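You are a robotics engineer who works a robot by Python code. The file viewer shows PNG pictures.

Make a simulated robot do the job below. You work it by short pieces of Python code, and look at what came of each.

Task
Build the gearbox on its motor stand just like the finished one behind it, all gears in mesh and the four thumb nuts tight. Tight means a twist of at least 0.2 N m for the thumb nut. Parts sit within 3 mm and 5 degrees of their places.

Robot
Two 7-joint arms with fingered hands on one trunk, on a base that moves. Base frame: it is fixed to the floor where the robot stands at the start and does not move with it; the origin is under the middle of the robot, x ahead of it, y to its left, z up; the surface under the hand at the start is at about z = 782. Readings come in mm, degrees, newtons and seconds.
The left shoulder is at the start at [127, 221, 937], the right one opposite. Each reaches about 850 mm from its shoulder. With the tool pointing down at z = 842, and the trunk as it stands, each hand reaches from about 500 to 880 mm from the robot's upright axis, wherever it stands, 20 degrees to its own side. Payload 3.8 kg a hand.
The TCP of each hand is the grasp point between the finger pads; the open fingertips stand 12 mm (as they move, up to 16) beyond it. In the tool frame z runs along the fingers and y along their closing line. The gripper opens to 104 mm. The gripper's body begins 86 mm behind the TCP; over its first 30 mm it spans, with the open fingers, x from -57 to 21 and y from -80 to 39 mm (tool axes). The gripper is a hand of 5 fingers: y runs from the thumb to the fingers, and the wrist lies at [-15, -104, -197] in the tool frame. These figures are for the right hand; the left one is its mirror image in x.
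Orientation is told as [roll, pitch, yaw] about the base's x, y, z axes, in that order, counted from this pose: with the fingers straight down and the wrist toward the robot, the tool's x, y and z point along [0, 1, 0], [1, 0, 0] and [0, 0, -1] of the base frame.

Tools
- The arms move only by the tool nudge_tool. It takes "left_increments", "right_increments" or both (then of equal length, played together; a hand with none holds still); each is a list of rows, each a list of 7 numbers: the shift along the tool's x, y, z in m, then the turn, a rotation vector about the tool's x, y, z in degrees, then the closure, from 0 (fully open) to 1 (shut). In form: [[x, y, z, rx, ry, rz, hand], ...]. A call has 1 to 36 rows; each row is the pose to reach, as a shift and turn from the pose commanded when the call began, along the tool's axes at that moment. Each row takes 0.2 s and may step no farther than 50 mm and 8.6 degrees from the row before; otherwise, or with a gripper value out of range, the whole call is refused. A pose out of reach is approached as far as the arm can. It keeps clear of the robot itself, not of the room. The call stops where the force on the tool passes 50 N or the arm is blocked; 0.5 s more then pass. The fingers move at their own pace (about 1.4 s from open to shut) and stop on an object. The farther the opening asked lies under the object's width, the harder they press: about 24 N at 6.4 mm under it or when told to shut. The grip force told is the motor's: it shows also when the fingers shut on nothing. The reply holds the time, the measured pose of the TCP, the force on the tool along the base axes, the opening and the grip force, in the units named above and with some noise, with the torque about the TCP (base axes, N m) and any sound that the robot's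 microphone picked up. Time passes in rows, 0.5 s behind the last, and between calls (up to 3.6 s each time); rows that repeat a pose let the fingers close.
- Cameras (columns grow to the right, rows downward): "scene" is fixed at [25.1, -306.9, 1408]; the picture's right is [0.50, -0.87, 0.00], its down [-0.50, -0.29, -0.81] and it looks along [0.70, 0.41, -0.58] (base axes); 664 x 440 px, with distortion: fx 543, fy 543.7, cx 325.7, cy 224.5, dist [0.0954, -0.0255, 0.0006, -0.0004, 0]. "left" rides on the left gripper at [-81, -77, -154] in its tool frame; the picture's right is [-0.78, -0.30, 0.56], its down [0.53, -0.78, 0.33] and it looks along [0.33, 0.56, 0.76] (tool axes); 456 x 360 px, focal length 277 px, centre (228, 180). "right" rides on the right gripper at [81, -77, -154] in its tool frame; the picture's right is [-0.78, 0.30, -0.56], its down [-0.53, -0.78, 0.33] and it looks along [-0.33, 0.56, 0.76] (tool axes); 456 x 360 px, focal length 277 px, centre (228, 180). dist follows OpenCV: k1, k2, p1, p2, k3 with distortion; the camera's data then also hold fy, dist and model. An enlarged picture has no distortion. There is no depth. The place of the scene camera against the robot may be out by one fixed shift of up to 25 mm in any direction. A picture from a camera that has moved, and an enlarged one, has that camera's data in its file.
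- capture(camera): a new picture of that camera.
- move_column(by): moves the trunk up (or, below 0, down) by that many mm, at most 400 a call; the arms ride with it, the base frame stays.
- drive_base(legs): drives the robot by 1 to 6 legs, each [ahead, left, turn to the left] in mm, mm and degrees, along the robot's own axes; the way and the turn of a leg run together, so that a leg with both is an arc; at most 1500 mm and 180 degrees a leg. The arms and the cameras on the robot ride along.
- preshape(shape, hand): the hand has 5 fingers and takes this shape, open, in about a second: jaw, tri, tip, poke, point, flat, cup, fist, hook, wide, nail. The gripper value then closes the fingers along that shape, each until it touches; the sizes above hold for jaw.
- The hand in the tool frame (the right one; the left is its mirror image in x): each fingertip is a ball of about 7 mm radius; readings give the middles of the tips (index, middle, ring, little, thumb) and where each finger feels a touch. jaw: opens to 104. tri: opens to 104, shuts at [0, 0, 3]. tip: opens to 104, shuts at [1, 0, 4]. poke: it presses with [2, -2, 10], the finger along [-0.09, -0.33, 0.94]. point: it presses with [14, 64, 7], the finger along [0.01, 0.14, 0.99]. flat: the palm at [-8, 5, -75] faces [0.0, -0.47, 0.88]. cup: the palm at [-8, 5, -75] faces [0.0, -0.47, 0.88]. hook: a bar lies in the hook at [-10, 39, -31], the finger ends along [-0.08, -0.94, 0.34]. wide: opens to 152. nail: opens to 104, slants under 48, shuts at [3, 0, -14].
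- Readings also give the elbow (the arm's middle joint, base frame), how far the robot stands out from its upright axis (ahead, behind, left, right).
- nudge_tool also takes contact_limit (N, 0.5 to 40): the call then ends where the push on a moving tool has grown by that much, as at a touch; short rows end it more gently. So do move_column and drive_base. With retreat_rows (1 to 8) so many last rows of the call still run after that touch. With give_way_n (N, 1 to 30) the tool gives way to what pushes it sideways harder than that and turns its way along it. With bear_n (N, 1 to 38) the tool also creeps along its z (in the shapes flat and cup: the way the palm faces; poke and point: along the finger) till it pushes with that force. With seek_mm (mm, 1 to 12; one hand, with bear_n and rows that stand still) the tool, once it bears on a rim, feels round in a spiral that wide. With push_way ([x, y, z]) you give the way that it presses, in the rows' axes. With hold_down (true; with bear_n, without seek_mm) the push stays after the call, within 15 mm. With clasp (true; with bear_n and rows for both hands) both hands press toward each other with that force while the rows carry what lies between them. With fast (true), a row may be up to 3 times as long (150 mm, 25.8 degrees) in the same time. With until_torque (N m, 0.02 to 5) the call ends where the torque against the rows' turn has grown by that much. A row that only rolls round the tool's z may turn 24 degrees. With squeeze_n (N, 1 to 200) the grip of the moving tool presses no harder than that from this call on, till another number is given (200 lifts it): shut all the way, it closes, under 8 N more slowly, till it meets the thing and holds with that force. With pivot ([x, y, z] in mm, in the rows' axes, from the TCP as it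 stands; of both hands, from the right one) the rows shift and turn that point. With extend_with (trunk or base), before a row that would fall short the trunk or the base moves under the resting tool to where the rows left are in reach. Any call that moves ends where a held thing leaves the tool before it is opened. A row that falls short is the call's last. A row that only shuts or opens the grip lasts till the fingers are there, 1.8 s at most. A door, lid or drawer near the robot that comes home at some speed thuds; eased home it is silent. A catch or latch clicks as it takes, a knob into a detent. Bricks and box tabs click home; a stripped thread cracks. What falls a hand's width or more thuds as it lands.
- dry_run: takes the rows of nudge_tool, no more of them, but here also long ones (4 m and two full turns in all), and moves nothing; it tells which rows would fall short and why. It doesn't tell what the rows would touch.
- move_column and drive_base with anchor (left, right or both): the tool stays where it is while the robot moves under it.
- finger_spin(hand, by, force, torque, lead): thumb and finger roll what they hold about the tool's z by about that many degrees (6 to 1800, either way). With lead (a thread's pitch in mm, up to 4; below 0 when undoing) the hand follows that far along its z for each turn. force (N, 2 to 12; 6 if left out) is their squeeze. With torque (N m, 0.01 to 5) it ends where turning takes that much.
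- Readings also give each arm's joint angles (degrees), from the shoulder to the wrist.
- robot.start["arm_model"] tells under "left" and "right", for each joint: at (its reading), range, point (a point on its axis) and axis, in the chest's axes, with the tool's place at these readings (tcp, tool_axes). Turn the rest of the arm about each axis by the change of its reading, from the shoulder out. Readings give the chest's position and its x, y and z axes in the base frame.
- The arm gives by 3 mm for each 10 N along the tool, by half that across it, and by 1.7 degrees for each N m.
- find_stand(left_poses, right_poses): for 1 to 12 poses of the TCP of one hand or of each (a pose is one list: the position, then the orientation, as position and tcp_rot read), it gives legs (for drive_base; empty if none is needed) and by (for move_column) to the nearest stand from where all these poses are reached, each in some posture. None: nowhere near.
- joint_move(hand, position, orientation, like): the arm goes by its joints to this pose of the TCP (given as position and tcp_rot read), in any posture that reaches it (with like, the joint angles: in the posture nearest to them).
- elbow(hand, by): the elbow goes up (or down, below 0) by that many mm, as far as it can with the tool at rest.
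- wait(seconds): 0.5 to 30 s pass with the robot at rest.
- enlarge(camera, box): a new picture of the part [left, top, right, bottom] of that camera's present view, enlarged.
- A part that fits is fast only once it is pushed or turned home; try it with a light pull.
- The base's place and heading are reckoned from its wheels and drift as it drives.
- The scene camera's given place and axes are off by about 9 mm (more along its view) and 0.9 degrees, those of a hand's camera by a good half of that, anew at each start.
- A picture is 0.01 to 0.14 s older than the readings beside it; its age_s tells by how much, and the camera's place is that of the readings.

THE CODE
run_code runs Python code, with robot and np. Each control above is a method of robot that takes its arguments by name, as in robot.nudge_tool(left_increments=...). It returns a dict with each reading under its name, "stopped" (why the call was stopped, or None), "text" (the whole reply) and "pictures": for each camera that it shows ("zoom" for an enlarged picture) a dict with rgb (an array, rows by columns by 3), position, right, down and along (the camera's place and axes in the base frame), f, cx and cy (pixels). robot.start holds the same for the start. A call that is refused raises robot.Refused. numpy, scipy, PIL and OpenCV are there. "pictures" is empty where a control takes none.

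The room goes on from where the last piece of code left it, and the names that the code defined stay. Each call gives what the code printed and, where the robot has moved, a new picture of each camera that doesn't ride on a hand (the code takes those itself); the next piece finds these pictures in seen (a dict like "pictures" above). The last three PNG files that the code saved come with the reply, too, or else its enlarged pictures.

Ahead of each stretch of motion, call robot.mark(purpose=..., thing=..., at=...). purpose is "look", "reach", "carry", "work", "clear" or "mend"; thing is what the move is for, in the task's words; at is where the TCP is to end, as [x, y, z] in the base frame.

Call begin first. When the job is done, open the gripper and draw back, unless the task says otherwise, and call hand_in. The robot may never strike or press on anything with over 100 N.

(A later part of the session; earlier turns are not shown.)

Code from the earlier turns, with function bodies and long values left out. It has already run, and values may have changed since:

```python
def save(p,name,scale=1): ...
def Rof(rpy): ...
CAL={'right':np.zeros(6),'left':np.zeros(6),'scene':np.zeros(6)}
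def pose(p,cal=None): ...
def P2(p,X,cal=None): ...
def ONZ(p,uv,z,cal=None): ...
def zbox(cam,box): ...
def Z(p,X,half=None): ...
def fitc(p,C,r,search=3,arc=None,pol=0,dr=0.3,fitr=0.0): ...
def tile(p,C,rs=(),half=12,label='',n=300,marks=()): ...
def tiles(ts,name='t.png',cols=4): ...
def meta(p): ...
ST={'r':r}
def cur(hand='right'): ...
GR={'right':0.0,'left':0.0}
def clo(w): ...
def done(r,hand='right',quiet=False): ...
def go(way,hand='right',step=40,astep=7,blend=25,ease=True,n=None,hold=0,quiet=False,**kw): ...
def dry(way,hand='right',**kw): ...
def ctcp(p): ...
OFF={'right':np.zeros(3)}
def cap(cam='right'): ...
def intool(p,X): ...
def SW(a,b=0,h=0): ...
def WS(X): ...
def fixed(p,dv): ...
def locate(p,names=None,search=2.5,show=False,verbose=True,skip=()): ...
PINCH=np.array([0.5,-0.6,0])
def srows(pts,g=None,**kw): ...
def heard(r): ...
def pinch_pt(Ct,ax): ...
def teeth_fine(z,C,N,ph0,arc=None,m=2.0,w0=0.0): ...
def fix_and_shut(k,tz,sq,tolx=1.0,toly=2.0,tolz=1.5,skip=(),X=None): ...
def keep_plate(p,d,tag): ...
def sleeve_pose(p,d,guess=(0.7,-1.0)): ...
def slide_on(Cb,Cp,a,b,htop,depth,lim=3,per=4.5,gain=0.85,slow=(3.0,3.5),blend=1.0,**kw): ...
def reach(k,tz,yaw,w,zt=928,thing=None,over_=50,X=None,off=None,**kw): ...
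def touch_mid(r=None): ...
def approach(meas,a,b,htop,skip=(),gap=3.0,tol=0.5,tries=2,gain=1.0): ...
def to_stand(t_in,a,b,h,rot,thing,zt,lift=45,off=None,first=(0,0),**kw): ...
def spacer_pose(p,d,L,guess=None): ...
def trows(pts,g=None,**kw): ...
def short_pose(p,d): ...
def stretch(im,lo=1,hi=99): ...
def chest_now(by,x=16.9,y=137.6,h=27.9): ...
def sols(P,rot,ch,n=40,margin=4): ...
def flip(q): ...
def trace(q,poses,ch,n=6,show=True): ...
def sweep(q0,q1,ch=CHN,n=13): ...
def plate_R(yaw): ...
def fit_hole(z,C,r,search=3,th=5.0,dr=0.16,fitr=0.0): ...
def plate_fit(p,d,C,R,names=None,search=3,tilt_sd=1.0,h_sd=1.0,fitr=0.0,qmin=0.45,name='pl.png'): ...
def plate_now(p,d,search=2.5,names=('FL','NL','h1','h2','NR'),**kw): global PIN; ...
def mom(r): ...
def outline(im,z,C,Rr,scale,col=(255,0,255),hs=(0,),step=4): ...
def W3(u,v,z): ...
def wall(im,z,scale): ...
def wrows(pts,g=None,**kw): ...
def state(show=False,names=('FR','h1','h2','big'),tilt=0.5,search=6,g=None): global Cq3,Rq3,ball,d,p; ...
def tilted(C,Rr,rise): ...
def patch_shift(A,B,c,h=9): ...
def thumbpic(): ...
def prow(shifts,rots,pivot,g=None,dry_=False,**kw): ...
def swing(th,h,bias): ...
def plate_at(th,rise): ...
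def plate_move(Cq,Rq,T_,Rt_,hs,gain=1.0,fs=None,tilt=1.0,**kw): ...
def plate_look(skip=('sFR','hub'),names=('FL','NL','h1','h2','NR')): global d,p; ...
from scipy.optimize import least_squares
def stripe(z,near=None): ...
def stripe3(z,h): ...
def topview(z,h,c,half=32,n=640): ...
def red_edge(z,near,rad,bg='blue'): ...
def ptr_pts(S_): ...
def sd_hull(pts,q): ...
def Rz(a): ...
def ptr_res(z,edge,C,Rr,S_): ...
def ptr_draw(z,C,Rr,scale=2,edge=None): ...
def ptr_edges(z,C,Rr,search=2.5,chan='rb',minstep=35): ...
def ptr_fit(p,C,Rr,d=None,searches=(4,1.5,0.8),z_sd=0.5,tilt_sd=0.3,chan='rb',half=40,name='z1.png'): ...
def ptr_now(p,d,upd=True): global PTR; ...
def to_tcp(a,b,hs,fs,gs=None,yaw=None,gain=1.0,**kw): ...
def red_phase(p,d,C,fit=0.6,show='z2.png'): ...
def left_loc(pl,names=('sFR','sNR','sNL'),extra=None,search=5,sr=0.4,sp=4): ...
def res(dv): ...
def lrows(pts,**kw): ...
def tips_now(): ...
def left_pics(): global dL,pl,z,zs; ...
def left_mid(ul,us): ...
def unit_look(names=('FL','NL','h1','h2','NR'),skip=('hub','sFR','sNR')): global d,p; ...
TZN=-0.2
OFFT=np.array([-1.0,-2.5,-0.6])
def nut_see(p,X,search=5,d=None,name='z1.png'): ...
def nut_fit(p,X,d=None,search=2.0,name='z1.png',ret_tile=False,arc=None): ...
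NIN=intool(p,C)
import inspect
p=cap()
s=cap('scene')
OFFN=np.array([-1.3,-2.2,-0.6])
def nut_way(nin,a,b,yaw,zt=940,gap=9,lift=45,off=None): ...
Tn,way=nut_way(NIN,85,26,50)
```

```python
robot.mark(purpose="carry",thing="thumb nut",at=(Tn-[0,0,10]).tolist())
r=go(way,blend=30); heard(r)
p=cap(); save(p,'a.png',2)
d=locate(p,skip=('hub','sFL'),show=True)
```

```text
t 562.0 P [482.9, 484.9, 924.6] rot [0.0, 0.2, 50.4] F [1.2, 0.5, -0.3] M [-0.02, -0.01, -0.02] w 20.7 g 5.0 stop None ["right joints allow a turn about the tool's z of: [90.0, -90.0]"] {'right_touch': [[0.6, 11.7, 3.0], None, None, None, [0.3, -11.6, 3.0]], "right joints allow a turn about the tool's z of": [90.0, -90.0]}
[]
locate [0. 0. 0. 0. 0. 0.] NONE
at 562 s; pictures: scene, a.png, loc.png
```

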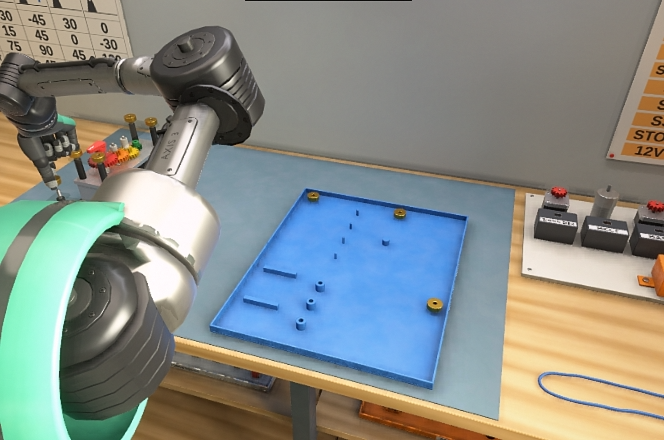

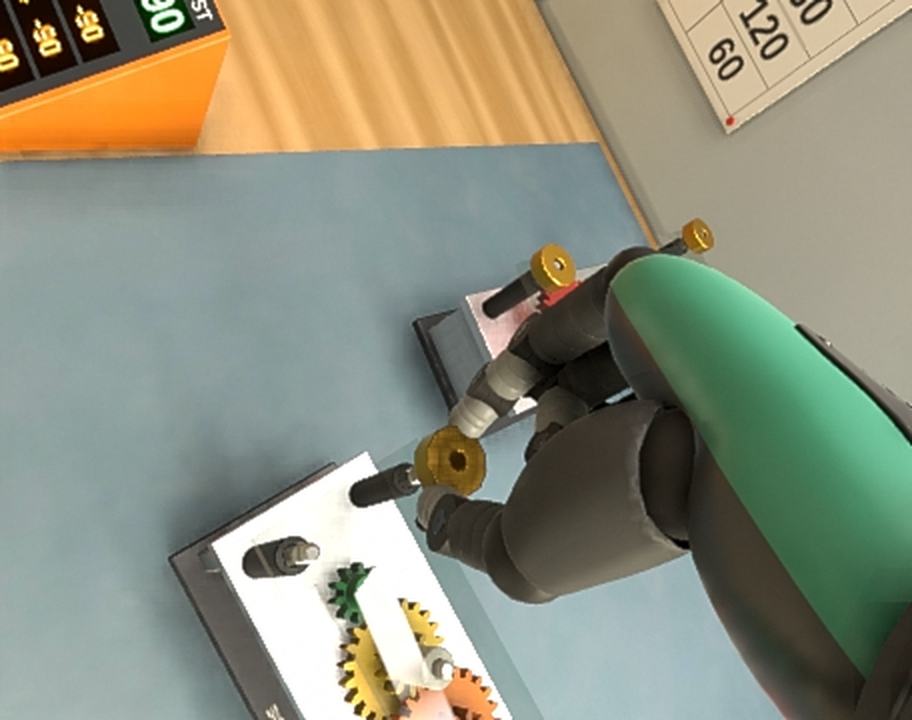

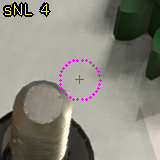

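```python
print(cur()[0]-Tn, OFF)
z1=Z(p,SW(85,-26,57.35)); z2=Z(p,SW(85,26,60))
C,rr,s=fitc(z1,SW(85,-26,57.35),2.0,search=6,pol=-1); print(WS(C),s)
save(z1,'a.png',2); save(z2,'b.png',2)
z3=Z(p,SW(20.88,0,45.4)); save(z3,'c.png',2)
```

```text
[-2.67 -0.   -0.65] {'right': array([ 0.98, -3.78, -0.92])}
[ 87.09 -28.68  57.35] 10.823753
at 562 s; pictures: a.png, b.png, c.png
```

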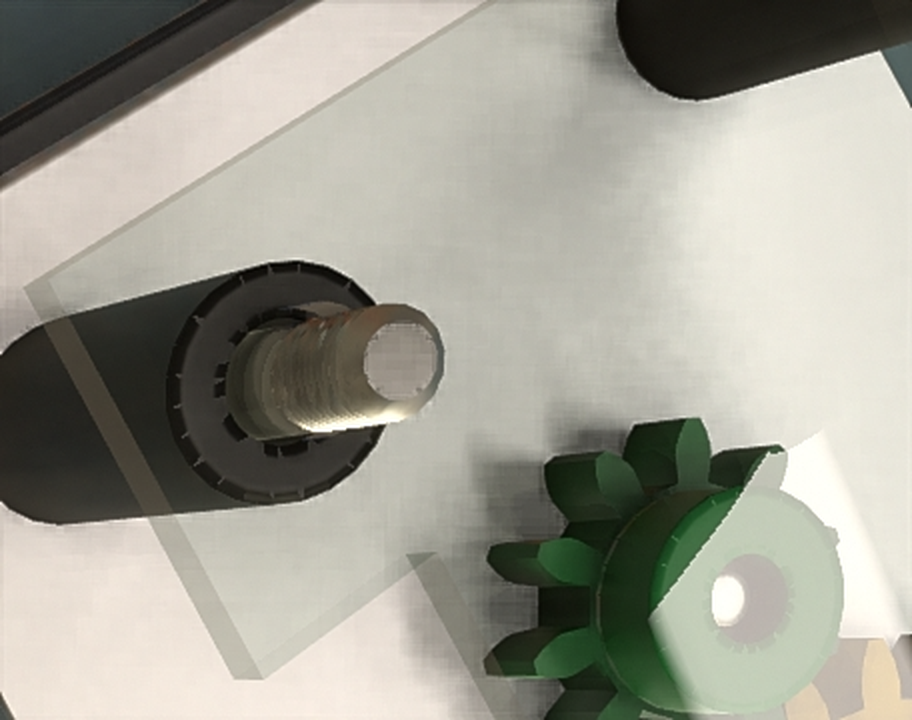

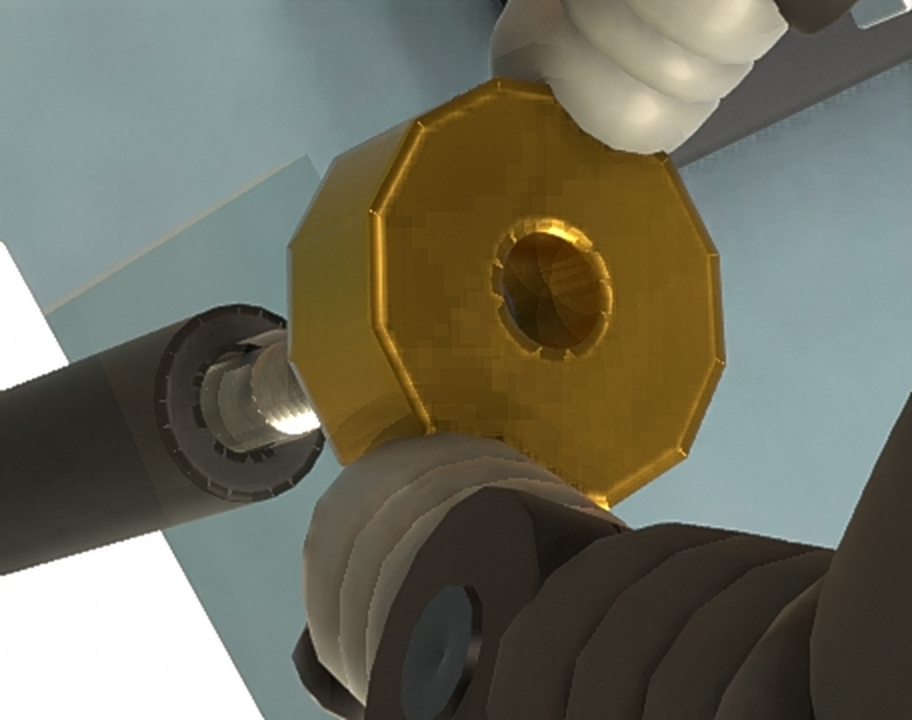

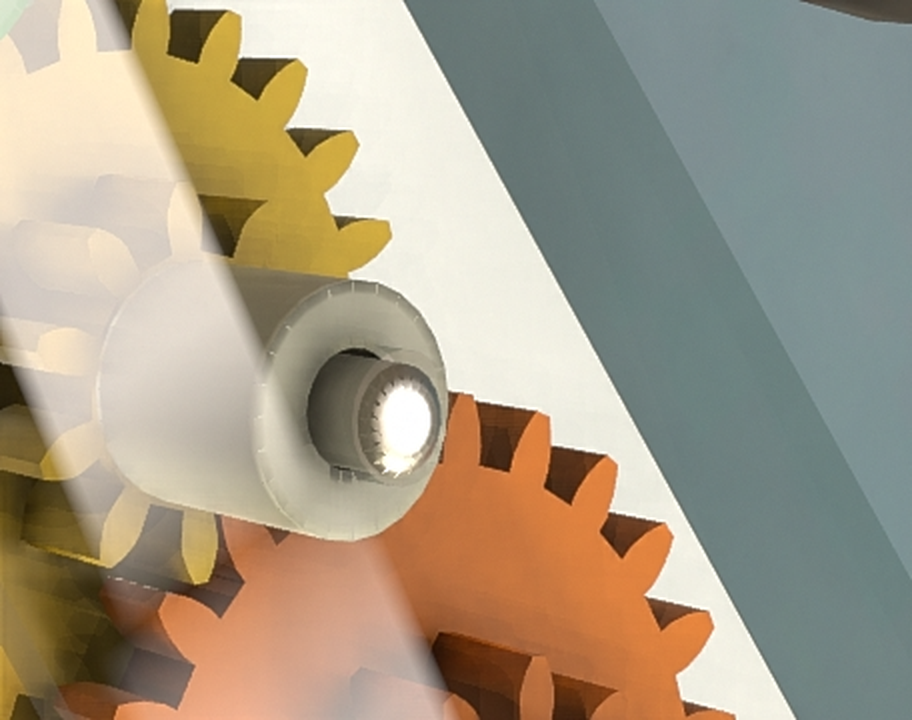

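```python
sh=(C-SW(85,-26,57.35)); print(sh)
for nm,X,r_,pol,arc in [('ax1 rim',SW(20.88,0,44.4),2.97,0,None),('ax1cap',SW(20.88,0,45.4),1.85,-1,None),('slvFL',SW(85,26,40.3),7.0,0,None),('slvNL',SW(85,-26,40.3),7.0,0,None)]:
    z=Z(p,X+sh); C_,rr,s=fitc(z,X+sh,r_,search=2,pol=pol,arc=arc,fitr=0.6 if r_>5 else 0); print(nm,WS(C_),rr,s)
```

```text
[-3.19  1.19  0.  ]
ax1 rim [23.57 -3.12 44.4 ] 2.97 8.696387
ax1cap [23.4  -2.71 45.4 ] 1.85 16.471994
slvFL [87.23 22.55 40.3 ] 6.550000000000001 7.1139026
slvNL [ 87.25 -29.1   40.3 ] 6.550000000000001 10.690548
at 562 s; pictures: 2845_zoom.png, 2846_zoom.png, 2847_zoom.png
```

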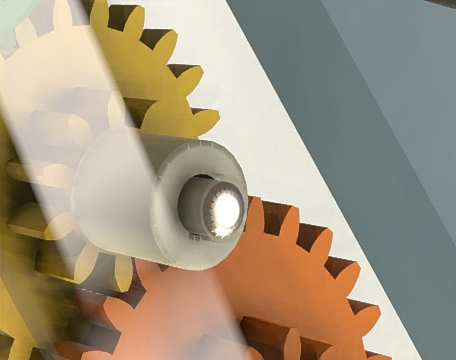

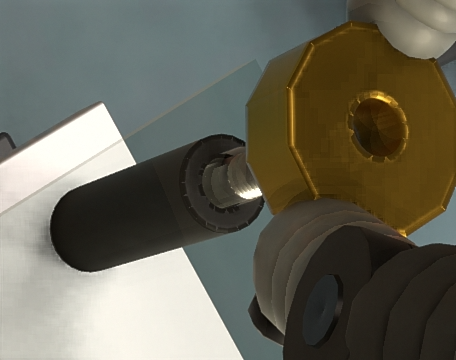

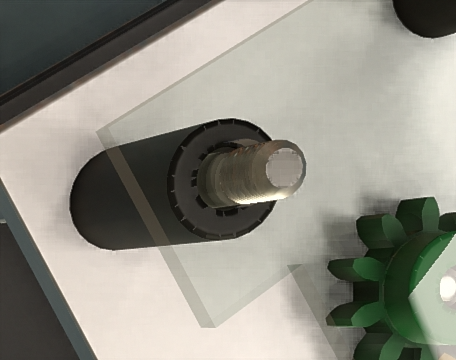

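```python
STUD={'FL':(85,26),'NL':(85,-26),'FR':(-85,26),'NR':(-85,-26)}
def loc_s(p,tops=(),slv=(),ax=(1,2),nuts=(),sh0=(-2.8,1.2,0),search=2.6,show=True,verbose=True):
    sh0=np.array(sh0,float); obs=[];ts=[]
    fe=[('top'+k,SW(*STUD[k],57.35),2.0,-1,0.08,9.0) for k in tops]+[('slv'+k,SW(*STUD[k],40.3),6.55,0,0.3,6.0) for k in slv]
    fe+=[('ax%d'%i,SW({1:20.88,2:-13.12}[i],0,45.4),1.85,-1,0.25,10) for i in ax]
    for k,X,r_,pol,sg,smin in fe:
        uv=P2(p,X+sh0)
        if not(10<uv[0]<446 and 10<uv[1]<350): continue
        z=Z(p,X+sh0); C,rr,s=fitc(z,X+sh0,r_,search=search,pol=pol)
        ts.append(tile(z,C,[rr],half=9,label='%s %.0f'%(k,s),n=180))
        if s>=smin: obs.append((k,X,meta(z),P2(z,C),sg))
    def res(d,det=False):
        e=[]
        for k,X,m,uv,sg in obs: e+=list((P2(m,X,CAL[p['cam']]+d)-uv)/m['f']*np.linalg.norm(X-m['position'])/(1 if det else sg))
        if det: return np.array(e).reshape(-1,2)
        return np.r_[e,d[:3]/0.12,(d[3:]-D0)/1.2]
    D0=np.zeros(3)
    d=least_squares(res,np.zeros(6),loss='soft_l1',f_scale=3).x
    d=least_squares(res,d,loss='cauchy',f_scale=3).x
    if verbose: print('locate',d,{o[0]:round(float(np.linalg.norm(e)),2) for o,e in zip(obs,res(d,True))} if obs else 'NONE')
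    if show and ts: tiles(ts,'loc.png',5)
    OFF['right']=np.array(ST['r']['right_position'])-ctcp(fixed(p,d))[0]
    return d
d=loc_s(p,tops=('NL',),slv=('NL','FL')); print(OFF)
q=fixed(p,d); T,Rt=ctcp(q); Xn=T+Rt@NIN
out=nut_fit(p,Xn,d=d); print(out); print(WS(out[0]), intool(q,out[0]))
```

```text
locate [0.   0.1  0.01 2.87 0.42 0.33] {'topNL': 0.03, 'slvNL': 0.59, 'slvFL': 0.31, 'ax1': 0.15}
{'right': array([-1.71, -2.6 , -2.31])}
(array([486.05, 487.89, 926.05]), np.float64(13.5), np.float32(6.114334), 11.88)
[85.74 24.36 80.41] [-0.87  1.22  0.86]
at 562 s; pictures: loc.png, z1.png
```

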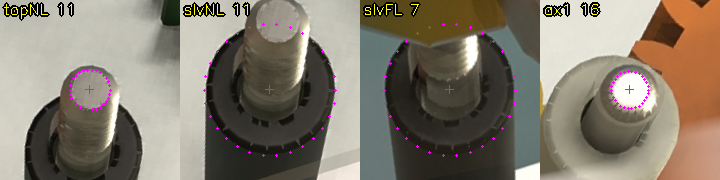

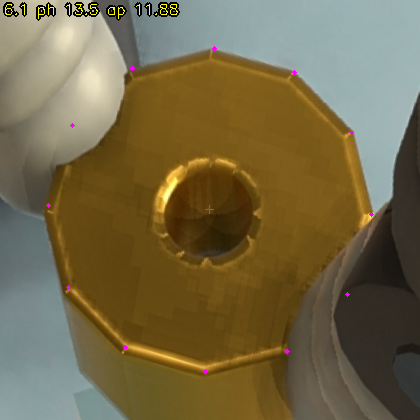

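```python
print(ST['r']['right_fingertips'])
s=cap('scene'); zs=Z(s,SW(85,26,62)); save(zs,'a.png',2)
pl=cap('left'); save(pl,'b.png',1); print(P2(pl,SW(85,26,62)))
zl=Z(pl,SW(85,26,62))
if zl is not None: save(zl,'c.png',2)
```

```text
[[1.7, 17.3, 4.0], [-9.3, -3.2, -57.1], [-25.6, -5.7, -64.6], [-36.4, -6.2, -69.6], [-0.6, -16.7, 3.6]]
[445.88   6.64]
at 562 s; pictures: a.png, b.png, c.png
```

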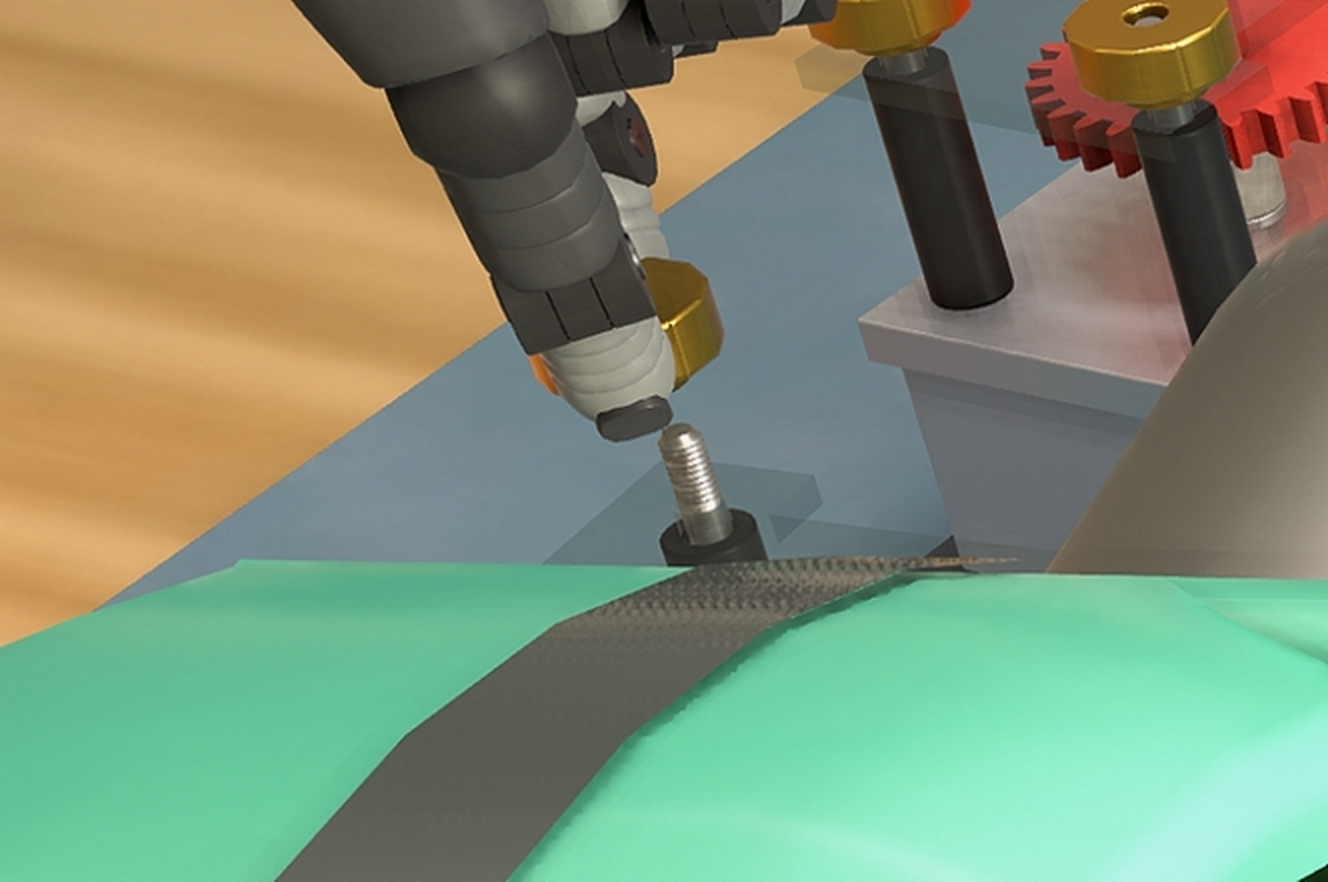

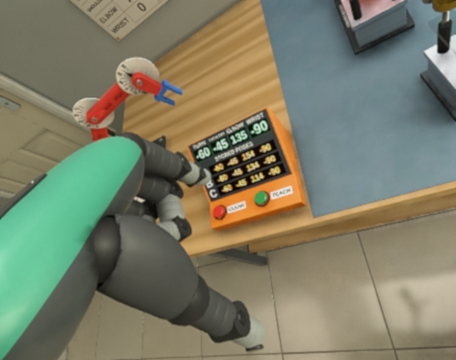

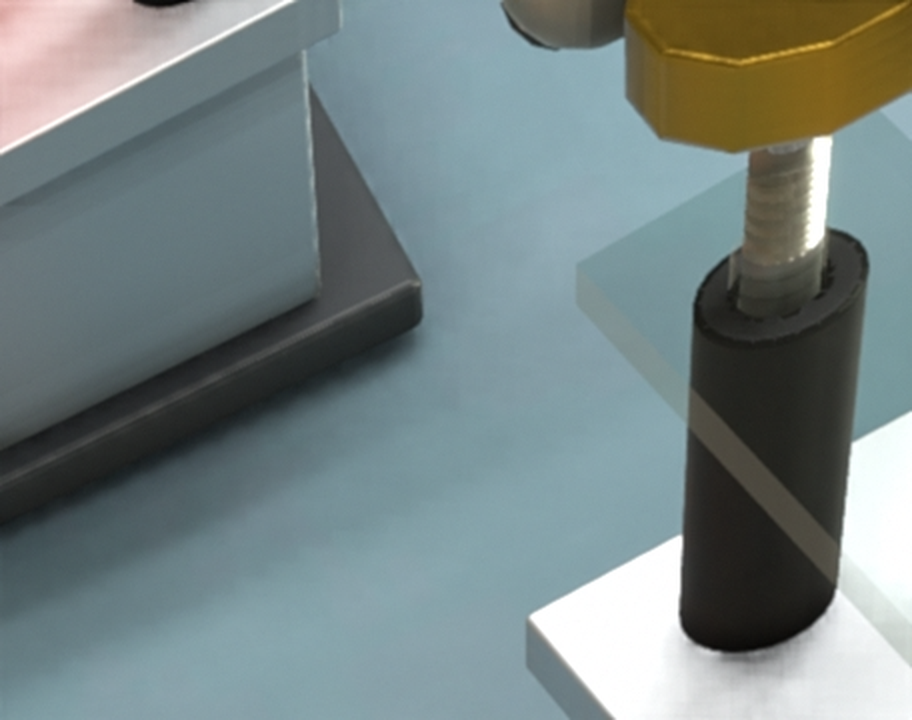

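```python
def ray(z,uv):
    Rc,o=pose(z); v=Rc@np.array([(uv[0]-z['cx'])/z['f'],(uv[1]-z['cy'])/z['f'],1.]); return o,v/np.linalg.norm(v)
from PIL import Image
im=Image.fromarray(zs['rgb']).crop((250,115,380,275)).resize((130*6,160*6),Image.LANCZOS); im.save('a.png')
def az(z,uv): o,v=ray(z,uv); return np.arctan2(v[1],v[0])
o=pose(zs)[1]; D=np.linalg.norm((SW(85,26,57)-o)[:2]); print(D, np.degrees(az(zs,(340,214))))
print(ONZ(zs,(340,213.5),SW(0,0,57.35)[2]), SW(85,26,57.35))
```

```text
919.4099222849867 59.55507474960386
[497.38 496.66 902.99] [487.84 487.67 902.99]
at 562 s; pictures: a.png
```

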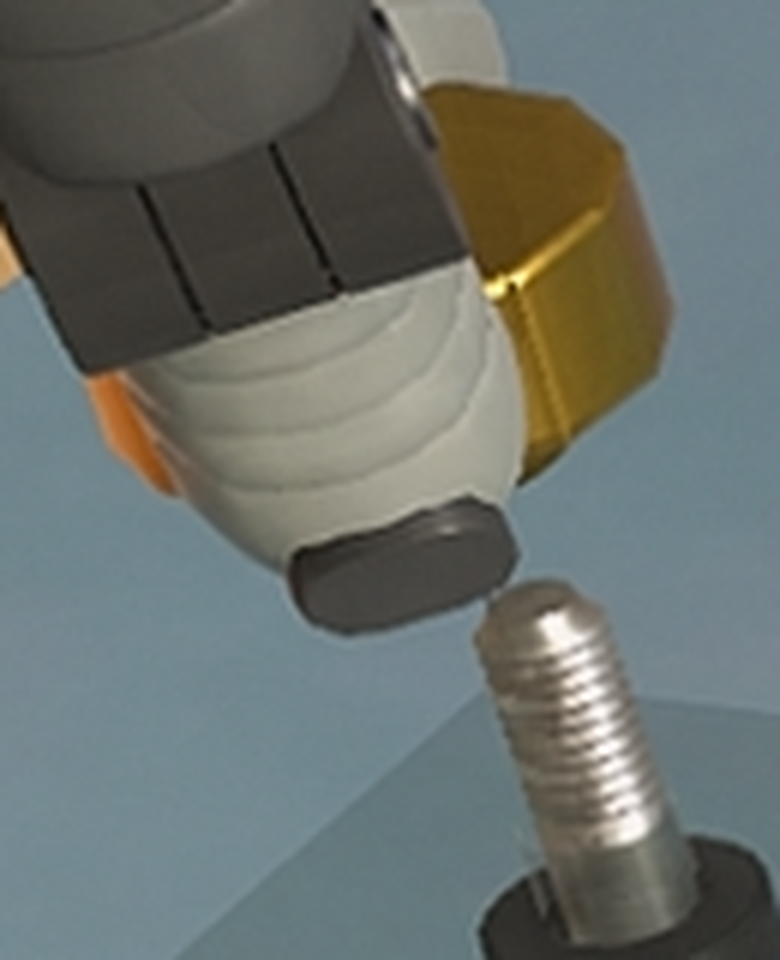

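```python
cv=lambda x,y:(250+(x+0.5)/6-0.5,115+(y+0.5)/6-0.5)
aL=az(zs,cv(99,425)); aR=az(zs,cv(650,225)); aR2=az(zs,cv(673,305)); sL=az(zs,cv(476,645)); sR=az(zs,cv(607,612)); sL2=az(zs,cv(551,895)); sR2=az(zs,cv(693,860))
print('nut width',(aL-aR)*D,(aL-aR2)*D,'stud',(sL-sR)*D,(sL2-sR2)*D,'lean',((sL+sR)-(sL2+sR2))/2*D)
e=((aL+(aR+aR2)/2)/2-(sL+sR)/2)*D; print('nut left of stud by',e)
nrm=np.array([-np.sin(sL),np.cos(sL),0])
oc=pose(q)[1]; Cn=out[0]
for dz in (-1,0,1,2,3):
    X=Cn+(oc-Cn)/(oc-Cn)[2]*dz; print(dz,WS(X),(X-SW(85,26,57.35))@nrm,intool(q,X))
```

```text
nut width 24.927839708297235 24.813822753325695 stud 5.807320581820911 6.3380956429933875 lean -0.07297733215576298
nut left of stud by 2.674872367373244
-1 [85.57 25.07 79.41] 1.0471570866497453 [-1.4   1.73  1.86]
0 [85.74 24.36 80.41] 1.6523835460788399 [-0.87  1.22  0.86]
1 [85.91 23.64 81.41] 2.2576100055079347 [-0.34  0.71 -0.13]
2 [86.08 22.93 82.41] 2.862836464937008 [ 0.19  0.2  -1.13]
3 [86.25 22.22 83.41] 3.4680629243661034 [ 0.72 -0.31 -2.13]
at 562 s; pictures: none, as the robot has not moved
```

```python
NIN=np.array([0.0,0.4,-0.6]); P_before=cur()[0].copy()
c=np.array([-1.0,2.85])*0.95
r=srows([(c[0],c[1],-1.2),(c[0],c[1],-4.8),(c[0],c[1],-7.5)])
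p=cap(); d=loc_s(p,tops=('NL',),slv=('NL','FL')); print(OFF)
q=fixed(p,d); T,Rt=ctcp(q); Xn=T+Rt@NIN
out=nut_fit(p,Xn,d=d); print(out); print(WS(out[0]), intool(q,out[0]))
s=cap('scene'); zs=Z(s,SW(85,26,62))
im=Image.fromarray(zs['rgb']).crop((250,115,380,275)).resize((130*6,160*6),Image.LANCZOS); im.save('a.png')
```

```text
t 562.8 P [488.0, 485.1, 917.2] rot [0.0, 0.1, 50.4] F [-0.5, -0.5, 0.4] M [-0.02, 0.01, -0.01] w 19.2 g 5.0 stop None ["right joints allow a turn about the tool's z of: [90.0, -90.0]"] {'right_touch': [[0.9, 12.2, 4.5], None, None, None, [0.0, -10.7, 3.0]], "right joints allow a turn about the tool's z of": [90.0, -90.0]}
locate [0.03 0.1  0.01 2.61 0.67 0.62] {'topNL': 0.05, 'slvNL': 0.68, 'slvFL': 0.42, 'ax1': 0.16}
{'right': array([-1.09, -2.93, -2.09])}
(array([488.74, 488.7 , 919.89]), np.float64(10.5), np.float32(6.165621), 11.8)
[85.71 27.17 74.25] [ 0.7   0.29 -0.6 ]
at 563 s; pictures: scene, loc.png, z1.png, a.png
```

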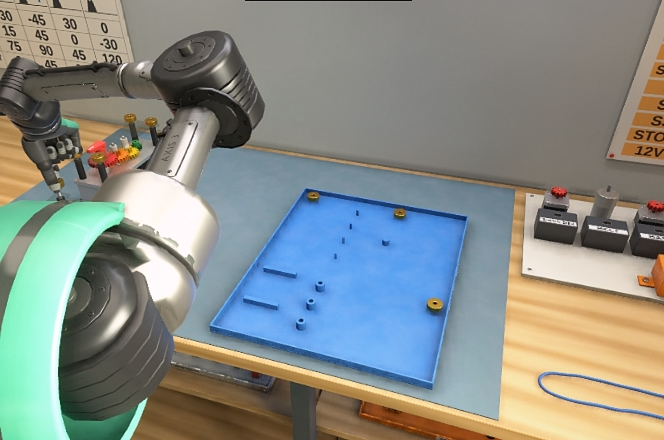

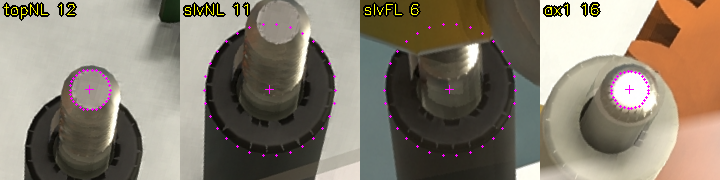

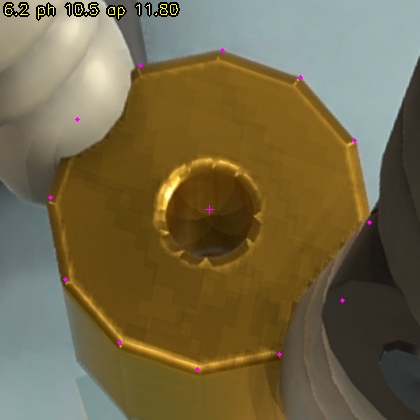

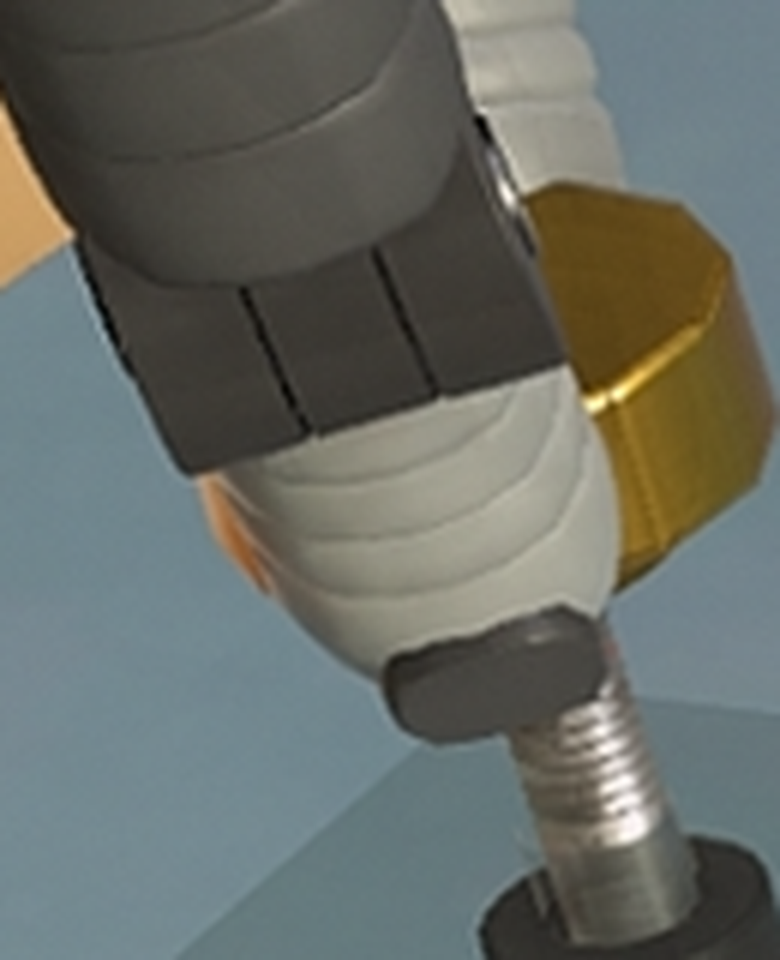

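```python
aL=az(zs,cv(209,520)); aR=az(zs,cv(750,328)); aR2=az(zs,cv(777,412))
print('nut width',(aL-aR)*D,(aL-aR2)*D)
e=((aL+(aR+aR2)/2)/2-(sL+sR)/2)*D; print('nut left of stud by',e)
oc=pose(q)[1]; Cn=out[0]
for dz in (-2,-1,0,1,2):
    X=Cn+(oc-Cn)/(oc-Cn)[2]*dz; print(dz,WS(X),(X-SW(85,26,57.35))@nrm,intool(q,X))
print(ST['r']['right_fingertips'])
zz=zbox('right',[188,200,264,260])
a_=Image.fromarray(zz['rgb']); b_=Image.fromarray(z2['rgb']); print(z2['cx'],z2['cy'],zz['cx'],zz['cy'],z2['f'],zz['f'])
save(zz,'a.png',2)
```

```text
nut width 24.568822807662816 24.573669098331962
nut left of stud by -0.2775280788720062
-2 [85.38 28.59 72.25] -1.4613215810576266 [-0.35  1.31  1.4 ]
-1 [85.54 27.88 73.25] -0.8615092222735181 [0.17 0.8  0.4 ]
0 [85.71 27.17 74.25] -0.2616968634894382 [ 0.7   0.29 -0.6 ]
1 [85.87 26.46 75.25] 0.3381154952946418 [ 1.23 -0.22 -1.6 ]
2 [86.03 25.74 76.25] 0.9379278540787503 [ 1.75 -0.73 -2.6 ]
[[1.7, 17.3, 4.0], [-9.3, -3.2, -57.1], [-23.8, -4.7, -63.8], [-36.4, -6.2, -69.6], [0.9, -17.0, 3.0]]
270.0 -156.0 240.0 -120.0 1663.3 1663.3
at 563 s; pictures: a.png
```

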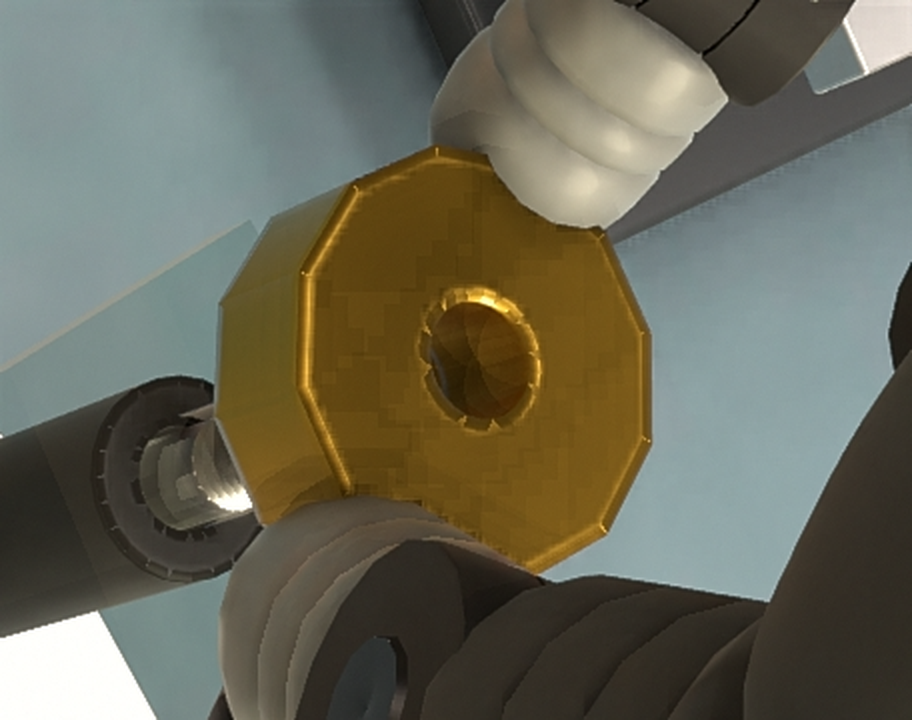

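```python
c=np.array([-0.7,-1.15])*0.85
r=srows([(c[0],c[1],-0.6)]+[(c[0],c[1],-z_) for z_ in (1.8,3.0,4.0,5.0,6.0,7.0,8.0,9.0)],contact_limit=2.5); heard(r)
def look_nut(tops,slv,ax=(1,2),nin=None,show=True,sh0=(-2.8,1.2,0)):
    global p,d,q,out
    nin=NIN if nin is None else nin
    p=cap(); d=loc_s(p,tops=tops,slv=slv,ax=ax,show=show,sh0=sh0); print('OFF',OFF['right'])
    q=fixed(p,d); T,Rt=ctcp(q); Xn=T+Rt@nin
    out=nut_fit(p,Xn,d=d); print('nut',WS(out[0]),'in tool',intool(q,out[0]),'ph %.1f s %.1f ap %.2f'%out[1:4],'tcp',WS(T))
look_nut(('NL',),('NL','FL'))
zz=zbox('right',[188,200,264,260]); save(zz,'a.png',2)
```

```text
t 564.9 P [487.4, 485.1, 908.3] rot [0.0, 0.2, 50.4] F [0.1, 0.1, -0.5] M [0.03, -0.03, 0.0] w 20.0 g 5.0 stop None ["right joints allow a turn about the tool's z of: [90.0, -90.0]"] {'right_touch': [[1.4, 11.6, 4.0], None, None, None, [-0.6, -11.4, 2.6]], "right joints allow a turn about the tool's z of": [90.0, -90.0]}
[]
locate [-0.02  0.05  0.05  1.15  0.07  0.33] {'topNL': 0.01, 'slvNL': 0.48, 'ax1': 0.19}
OFF [-0.77 -2.25 -1.8 ]
nut [85.08 26.17 65.06] in tool [ 0.43  0.22 -0.6 ] ph 12.5 s 5.9 ap 11.80 tcp [84.59 26.22 64.46]
at 565 s; pictures: scene, loc.png, z1.png, a.png
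```

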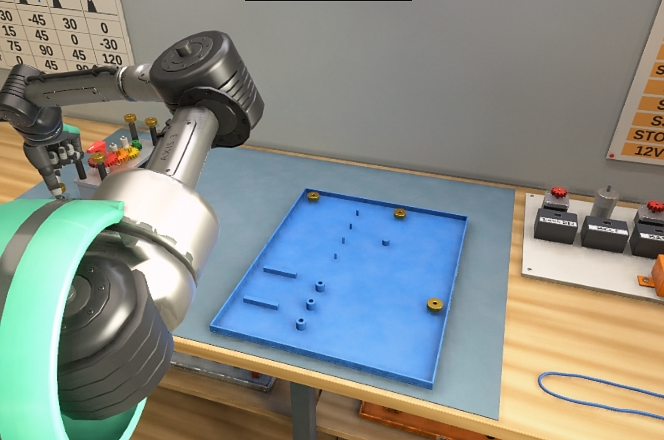

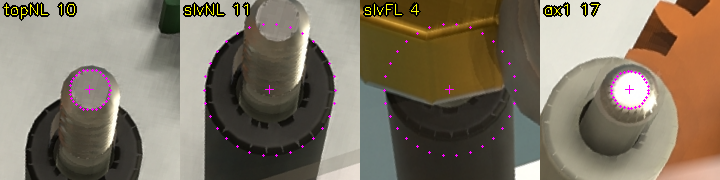

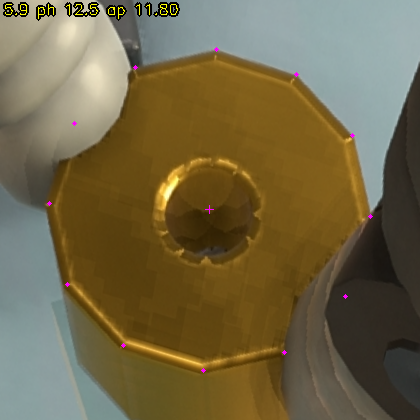

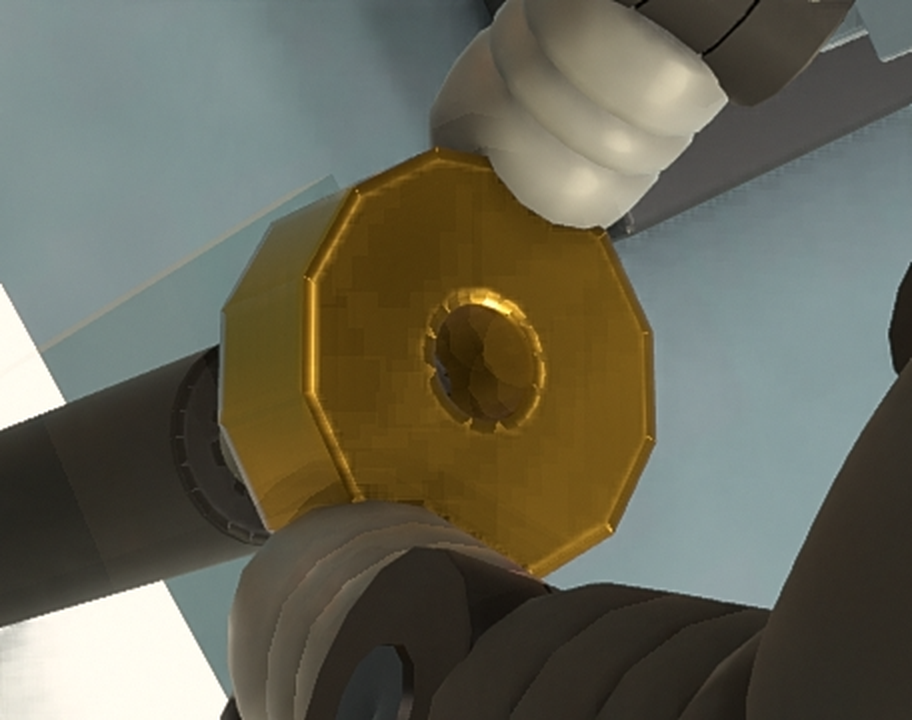

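```python
r=srows([(0,0,-z_) for z_ in (1.0,2.0,3.0,4.0,5.0,6.0,7.0)],contact_limit=2.0); heard(r)
look_nut(('NL',),('NL',),sh0=(-1.5,1.0,0))
zz=zbox('right',[188,200,264,260]); save(zz,'a.png',2)
```

```text
t 566.0 P [488.7, 483.9, 906.9] rot [0.0, 0.1, 50.4] F [-1.3, 0.9, -0.9] M [0.01, 0.0, 0.01] w 19.6 g 5.2 stop stopped in row 3 (right hand): the force on the tool changed by as much as was asked; the commanded pose now lies on the row's line, as far along as the tool got ["right joints allow a turn about the tool's z of: [90.0, -90.0]", "stopped in row 3 (right hand): the force on the tool changed by as much as was asked; the commanded pose now lies on the row's line, as far along as the tool got"] {'right_touch': [[0.2, 11.7, 4.1], None, None, None, [0.2, -11.1, 3.2]], "right joints allow a turn about the tool's z of": [90.0, -90.0]}
['stopped in row 3 (right hand): the force on the tool changed by as much as was asked; the ']
locate [-0.    0.06  0.06  1.3  -0.99  0.6 ] {'topNL': 0.01, 'slvNL': 0.44, 'ax1': 0.23}
OFF [ 0.93 -3.43 -2.29]
nut [84.99 25.6  64.15] in tool [ 0.38 -0.04 -0.6 ] ph 13.5 s 6.2 ap 11.80 tcp [84.69 25.84 63.55]
at 566 s; pictures: scene, loc.png, z1.png, a.png
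```

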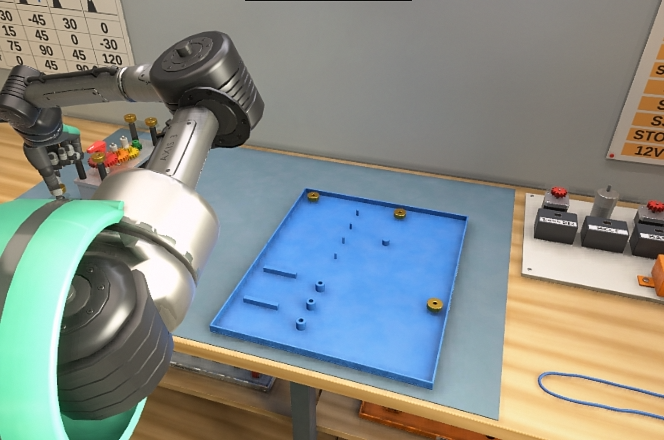

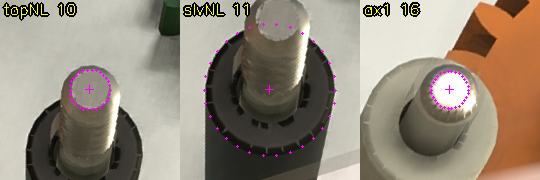

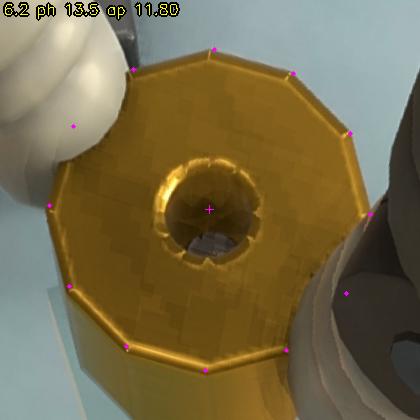

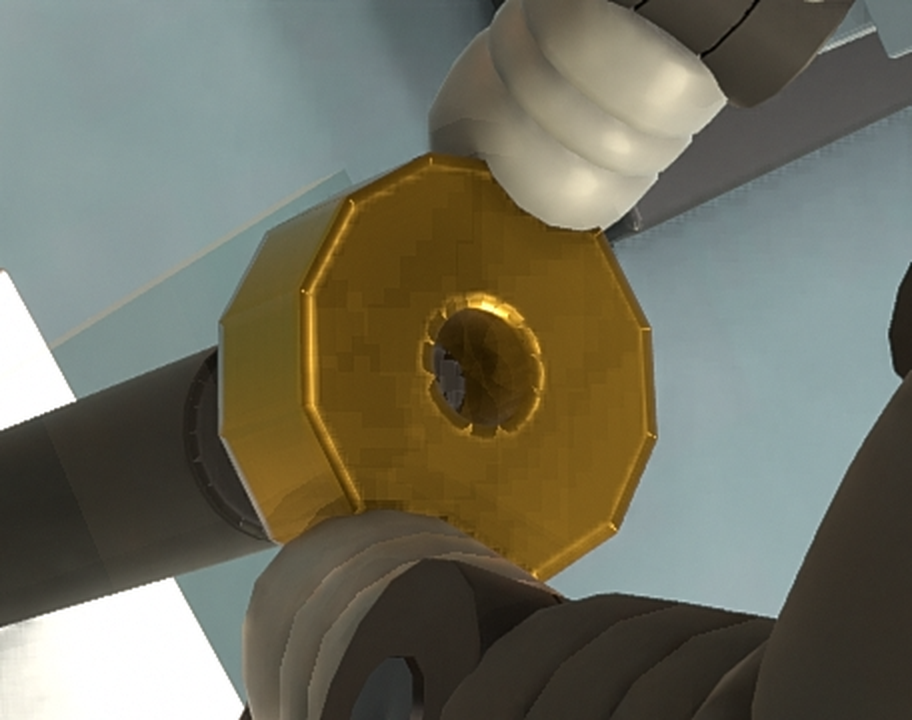

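```python
Rt=cur()[1]; l=Rt.T@np.array([-0.35,0.3,0])/1000
r=robot.nudge_tool(right_increments=[list(map(float,l))+[0,0,0,1.0]]*6,bear_n=3); done(r); heard(r)
look_nut(('NL',),('NL',),sh0=(-1.5,1.0,0))
zz=zbox('right',[188,200,264,260]); save(zz,'a.png',2)
```

```text
t 567.3 P [485.8, 485.8, 906.4] rot [0.0, 0.0, 50.3] F [-0.5, -1.3, 3.0] M [0.01, 0.0, -0.02] w 20.7 g 5.5 stop None ["right joints allow a turn about the tool's z of: [90.0, -90.0]"] {'right_mean force': [-1.09, 0.2, 2.85], 'right_touch': [[1.2, 11.9, 3.5], None, None, None, [-0.1, -10.8, 3.3]], "right joints allow a turn about the tool's z of": [90.0, -90.0]}
['right_mean force: [-1.09, 0.2, 2.85]']
locate [-0.03  0.06  0.03  1.5   0.95  0.63] {'topNL': 0.02, 'slvNL': 0.63, 'ax1': 0.15}
OFF [-2.14 -1.62 -1.36]
nut [84.74 26.6  62.71] in tool [-0.31  0.48 -0.6 ] ph 15.0 s 6.5 ap 11.88 tcp [84.73 26.03 62.12]
at 567 s; pictures: scene, loc.png, z1.png, a.png
```

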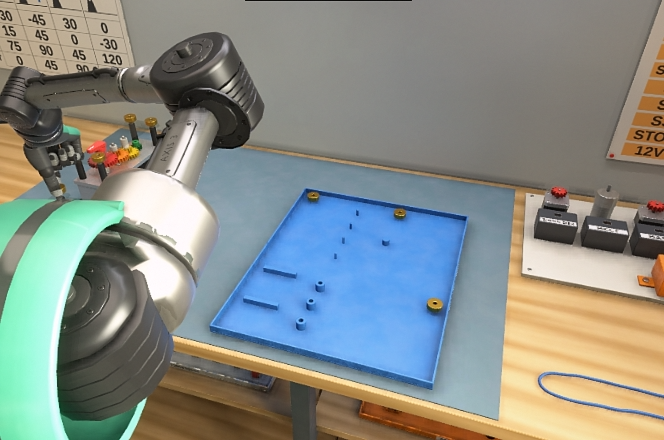

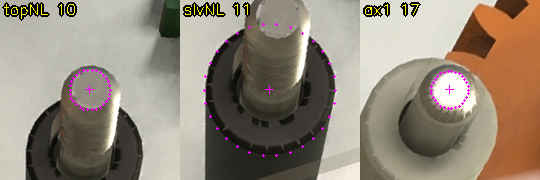

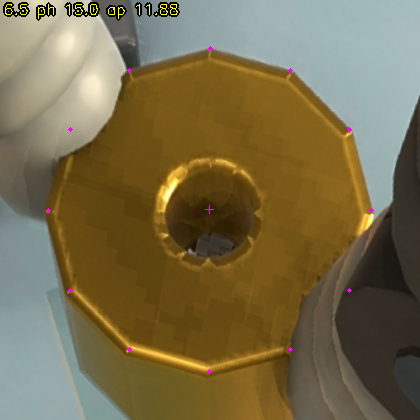

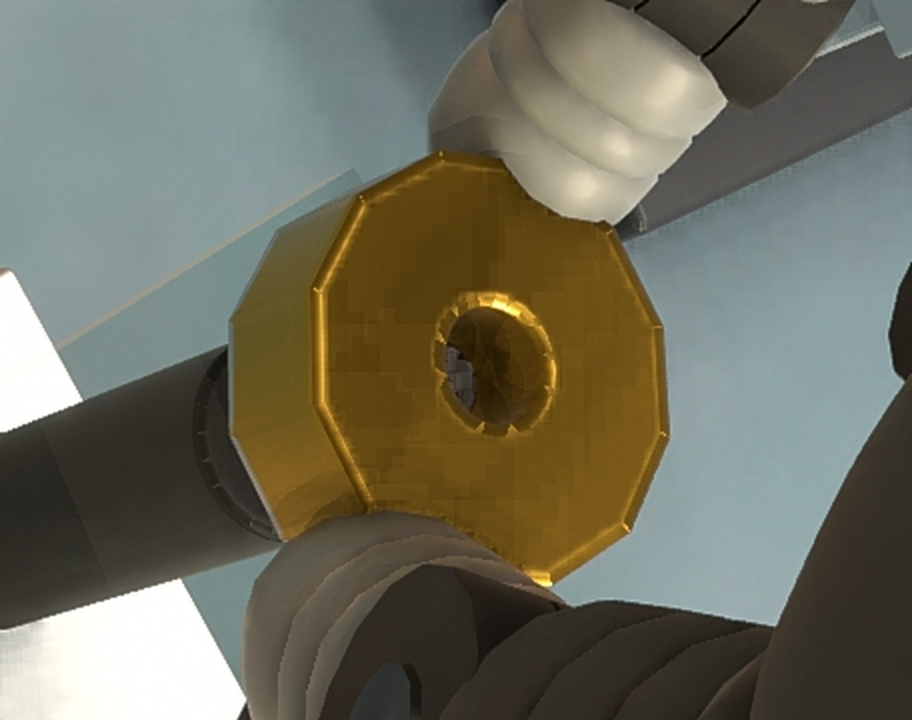

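```python
robot.mark(purpose="work",thing="thumb nut",at=(cur()[0]-[0,0,5]).tolist())
r=robot.finger_spin(hand='right',by=720,force=6,torque=0.3,lead=1.0); done(r); print(r['text'][-900:]); print(r['text'][:400])
GR['right']=clo(r['right_gripper_width'])
look_nut(('NL',),('NL',),sh0=(-1.5,1.0,0))
zz=zbox('right',[188,200,264,260]); save(zz,'a.png',2)
```

```text
t 601.4 P [487.0, 483.3, 903.4] rot [0.0, 0.1, 50.3] F [1.2, 0.2, -0.3] M [-0.02, 0.01, 0.02] w 28.5 g 0.0 stop None ['fingers rolled: 718.0', 'strokes: 17'] {}
.0, -4.0, -47.2], [24.4, -7.0, -55.6], [37.0, -8.8, -61.1], [-0.1, -60.3, 2.4]]
left_joint angles: [89.4, 99.4, -53.6, 127.1, 89.6, -76.2, 29.3]
left_elbow: [-184.4, 613.1, 1126.4]
right_position: [487.0, 483.3, 903.4]
right_tcp_rot: [0.0, 0.1, 50.3]
right_force: [1.2, 0.2, -0.3]
right_moment: [-0.02, 0.01, 0.02]
right_gripper_width: 28.5
right_gripper_force: 0.0
right_shape: tip
right_fingertips: [[6.5, 19.9, 4.2], [-8.4, -3.3, -49.8], [-25.3, -6.1, -57.5], [-36.9, -7.2, -63.9], [-6.1, -20.2, 2.7]]
right_joint angles: [116.7, 12.0, -109.6, 85.8, 74.2, -53.0, 61.3]
right_elbow: [440.2, 74.0, 1172.9]
trunk travel left (down, up): [-187.0, 269.0]
robot x, y, heading: [16.9, 137.6, 27.9]
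stands out: [629.0, 385.0, 582.0, 335.0]
chest position: [36.6, 149.0, 1112.6]
chest axes: [[0.8694, 0.4564, -0.1895], [-0.4648, 0.8854, -0.0001], [0.1677, 0.0882, 0.9819]]
fingers rolled: 718.0
strokes: 17
clock: 601.4
left_position: [223.2, 653.3, 1041.5]
left_tcp_rot: [-0.5, 0.5, 26.6]
left_force: [0.2, -0.2, 0.5]
left_moment: [-0.01, 0.01, -0.02]
left_gripper_width: 99.6
left_gripper_force: 0.1
left_shape: tip
left_fingertips: [[-0.5, 55.1, 3.6], [9.0, -4.0, -47.2], [24.4, -7.0, -55.6], [37.0, -8.8, -61.1], [-0.1, -60.3, 2.4]]
left_joint angles: [89.4, 99.4, -53.6, 127.1, 89.6, -76.2, 29.3]
left_
locate [ 0.01  0.04  0.02  0.79 -0.45  0.64] {'topNL': 0.01, 'slvNL': 0.45, 'ax1': 0.09}
OFF [-0.87 -3.85 -1.23]
nut [84.67 26.93 59.59] in tool [-0.43  0.98 -0.6 ] ph 4.5 s 7.6 ap 11.96 tcp [84.49 25.88 58.99]
at 601 s; pictures: scene, loc.png, z1.png, a.png
```

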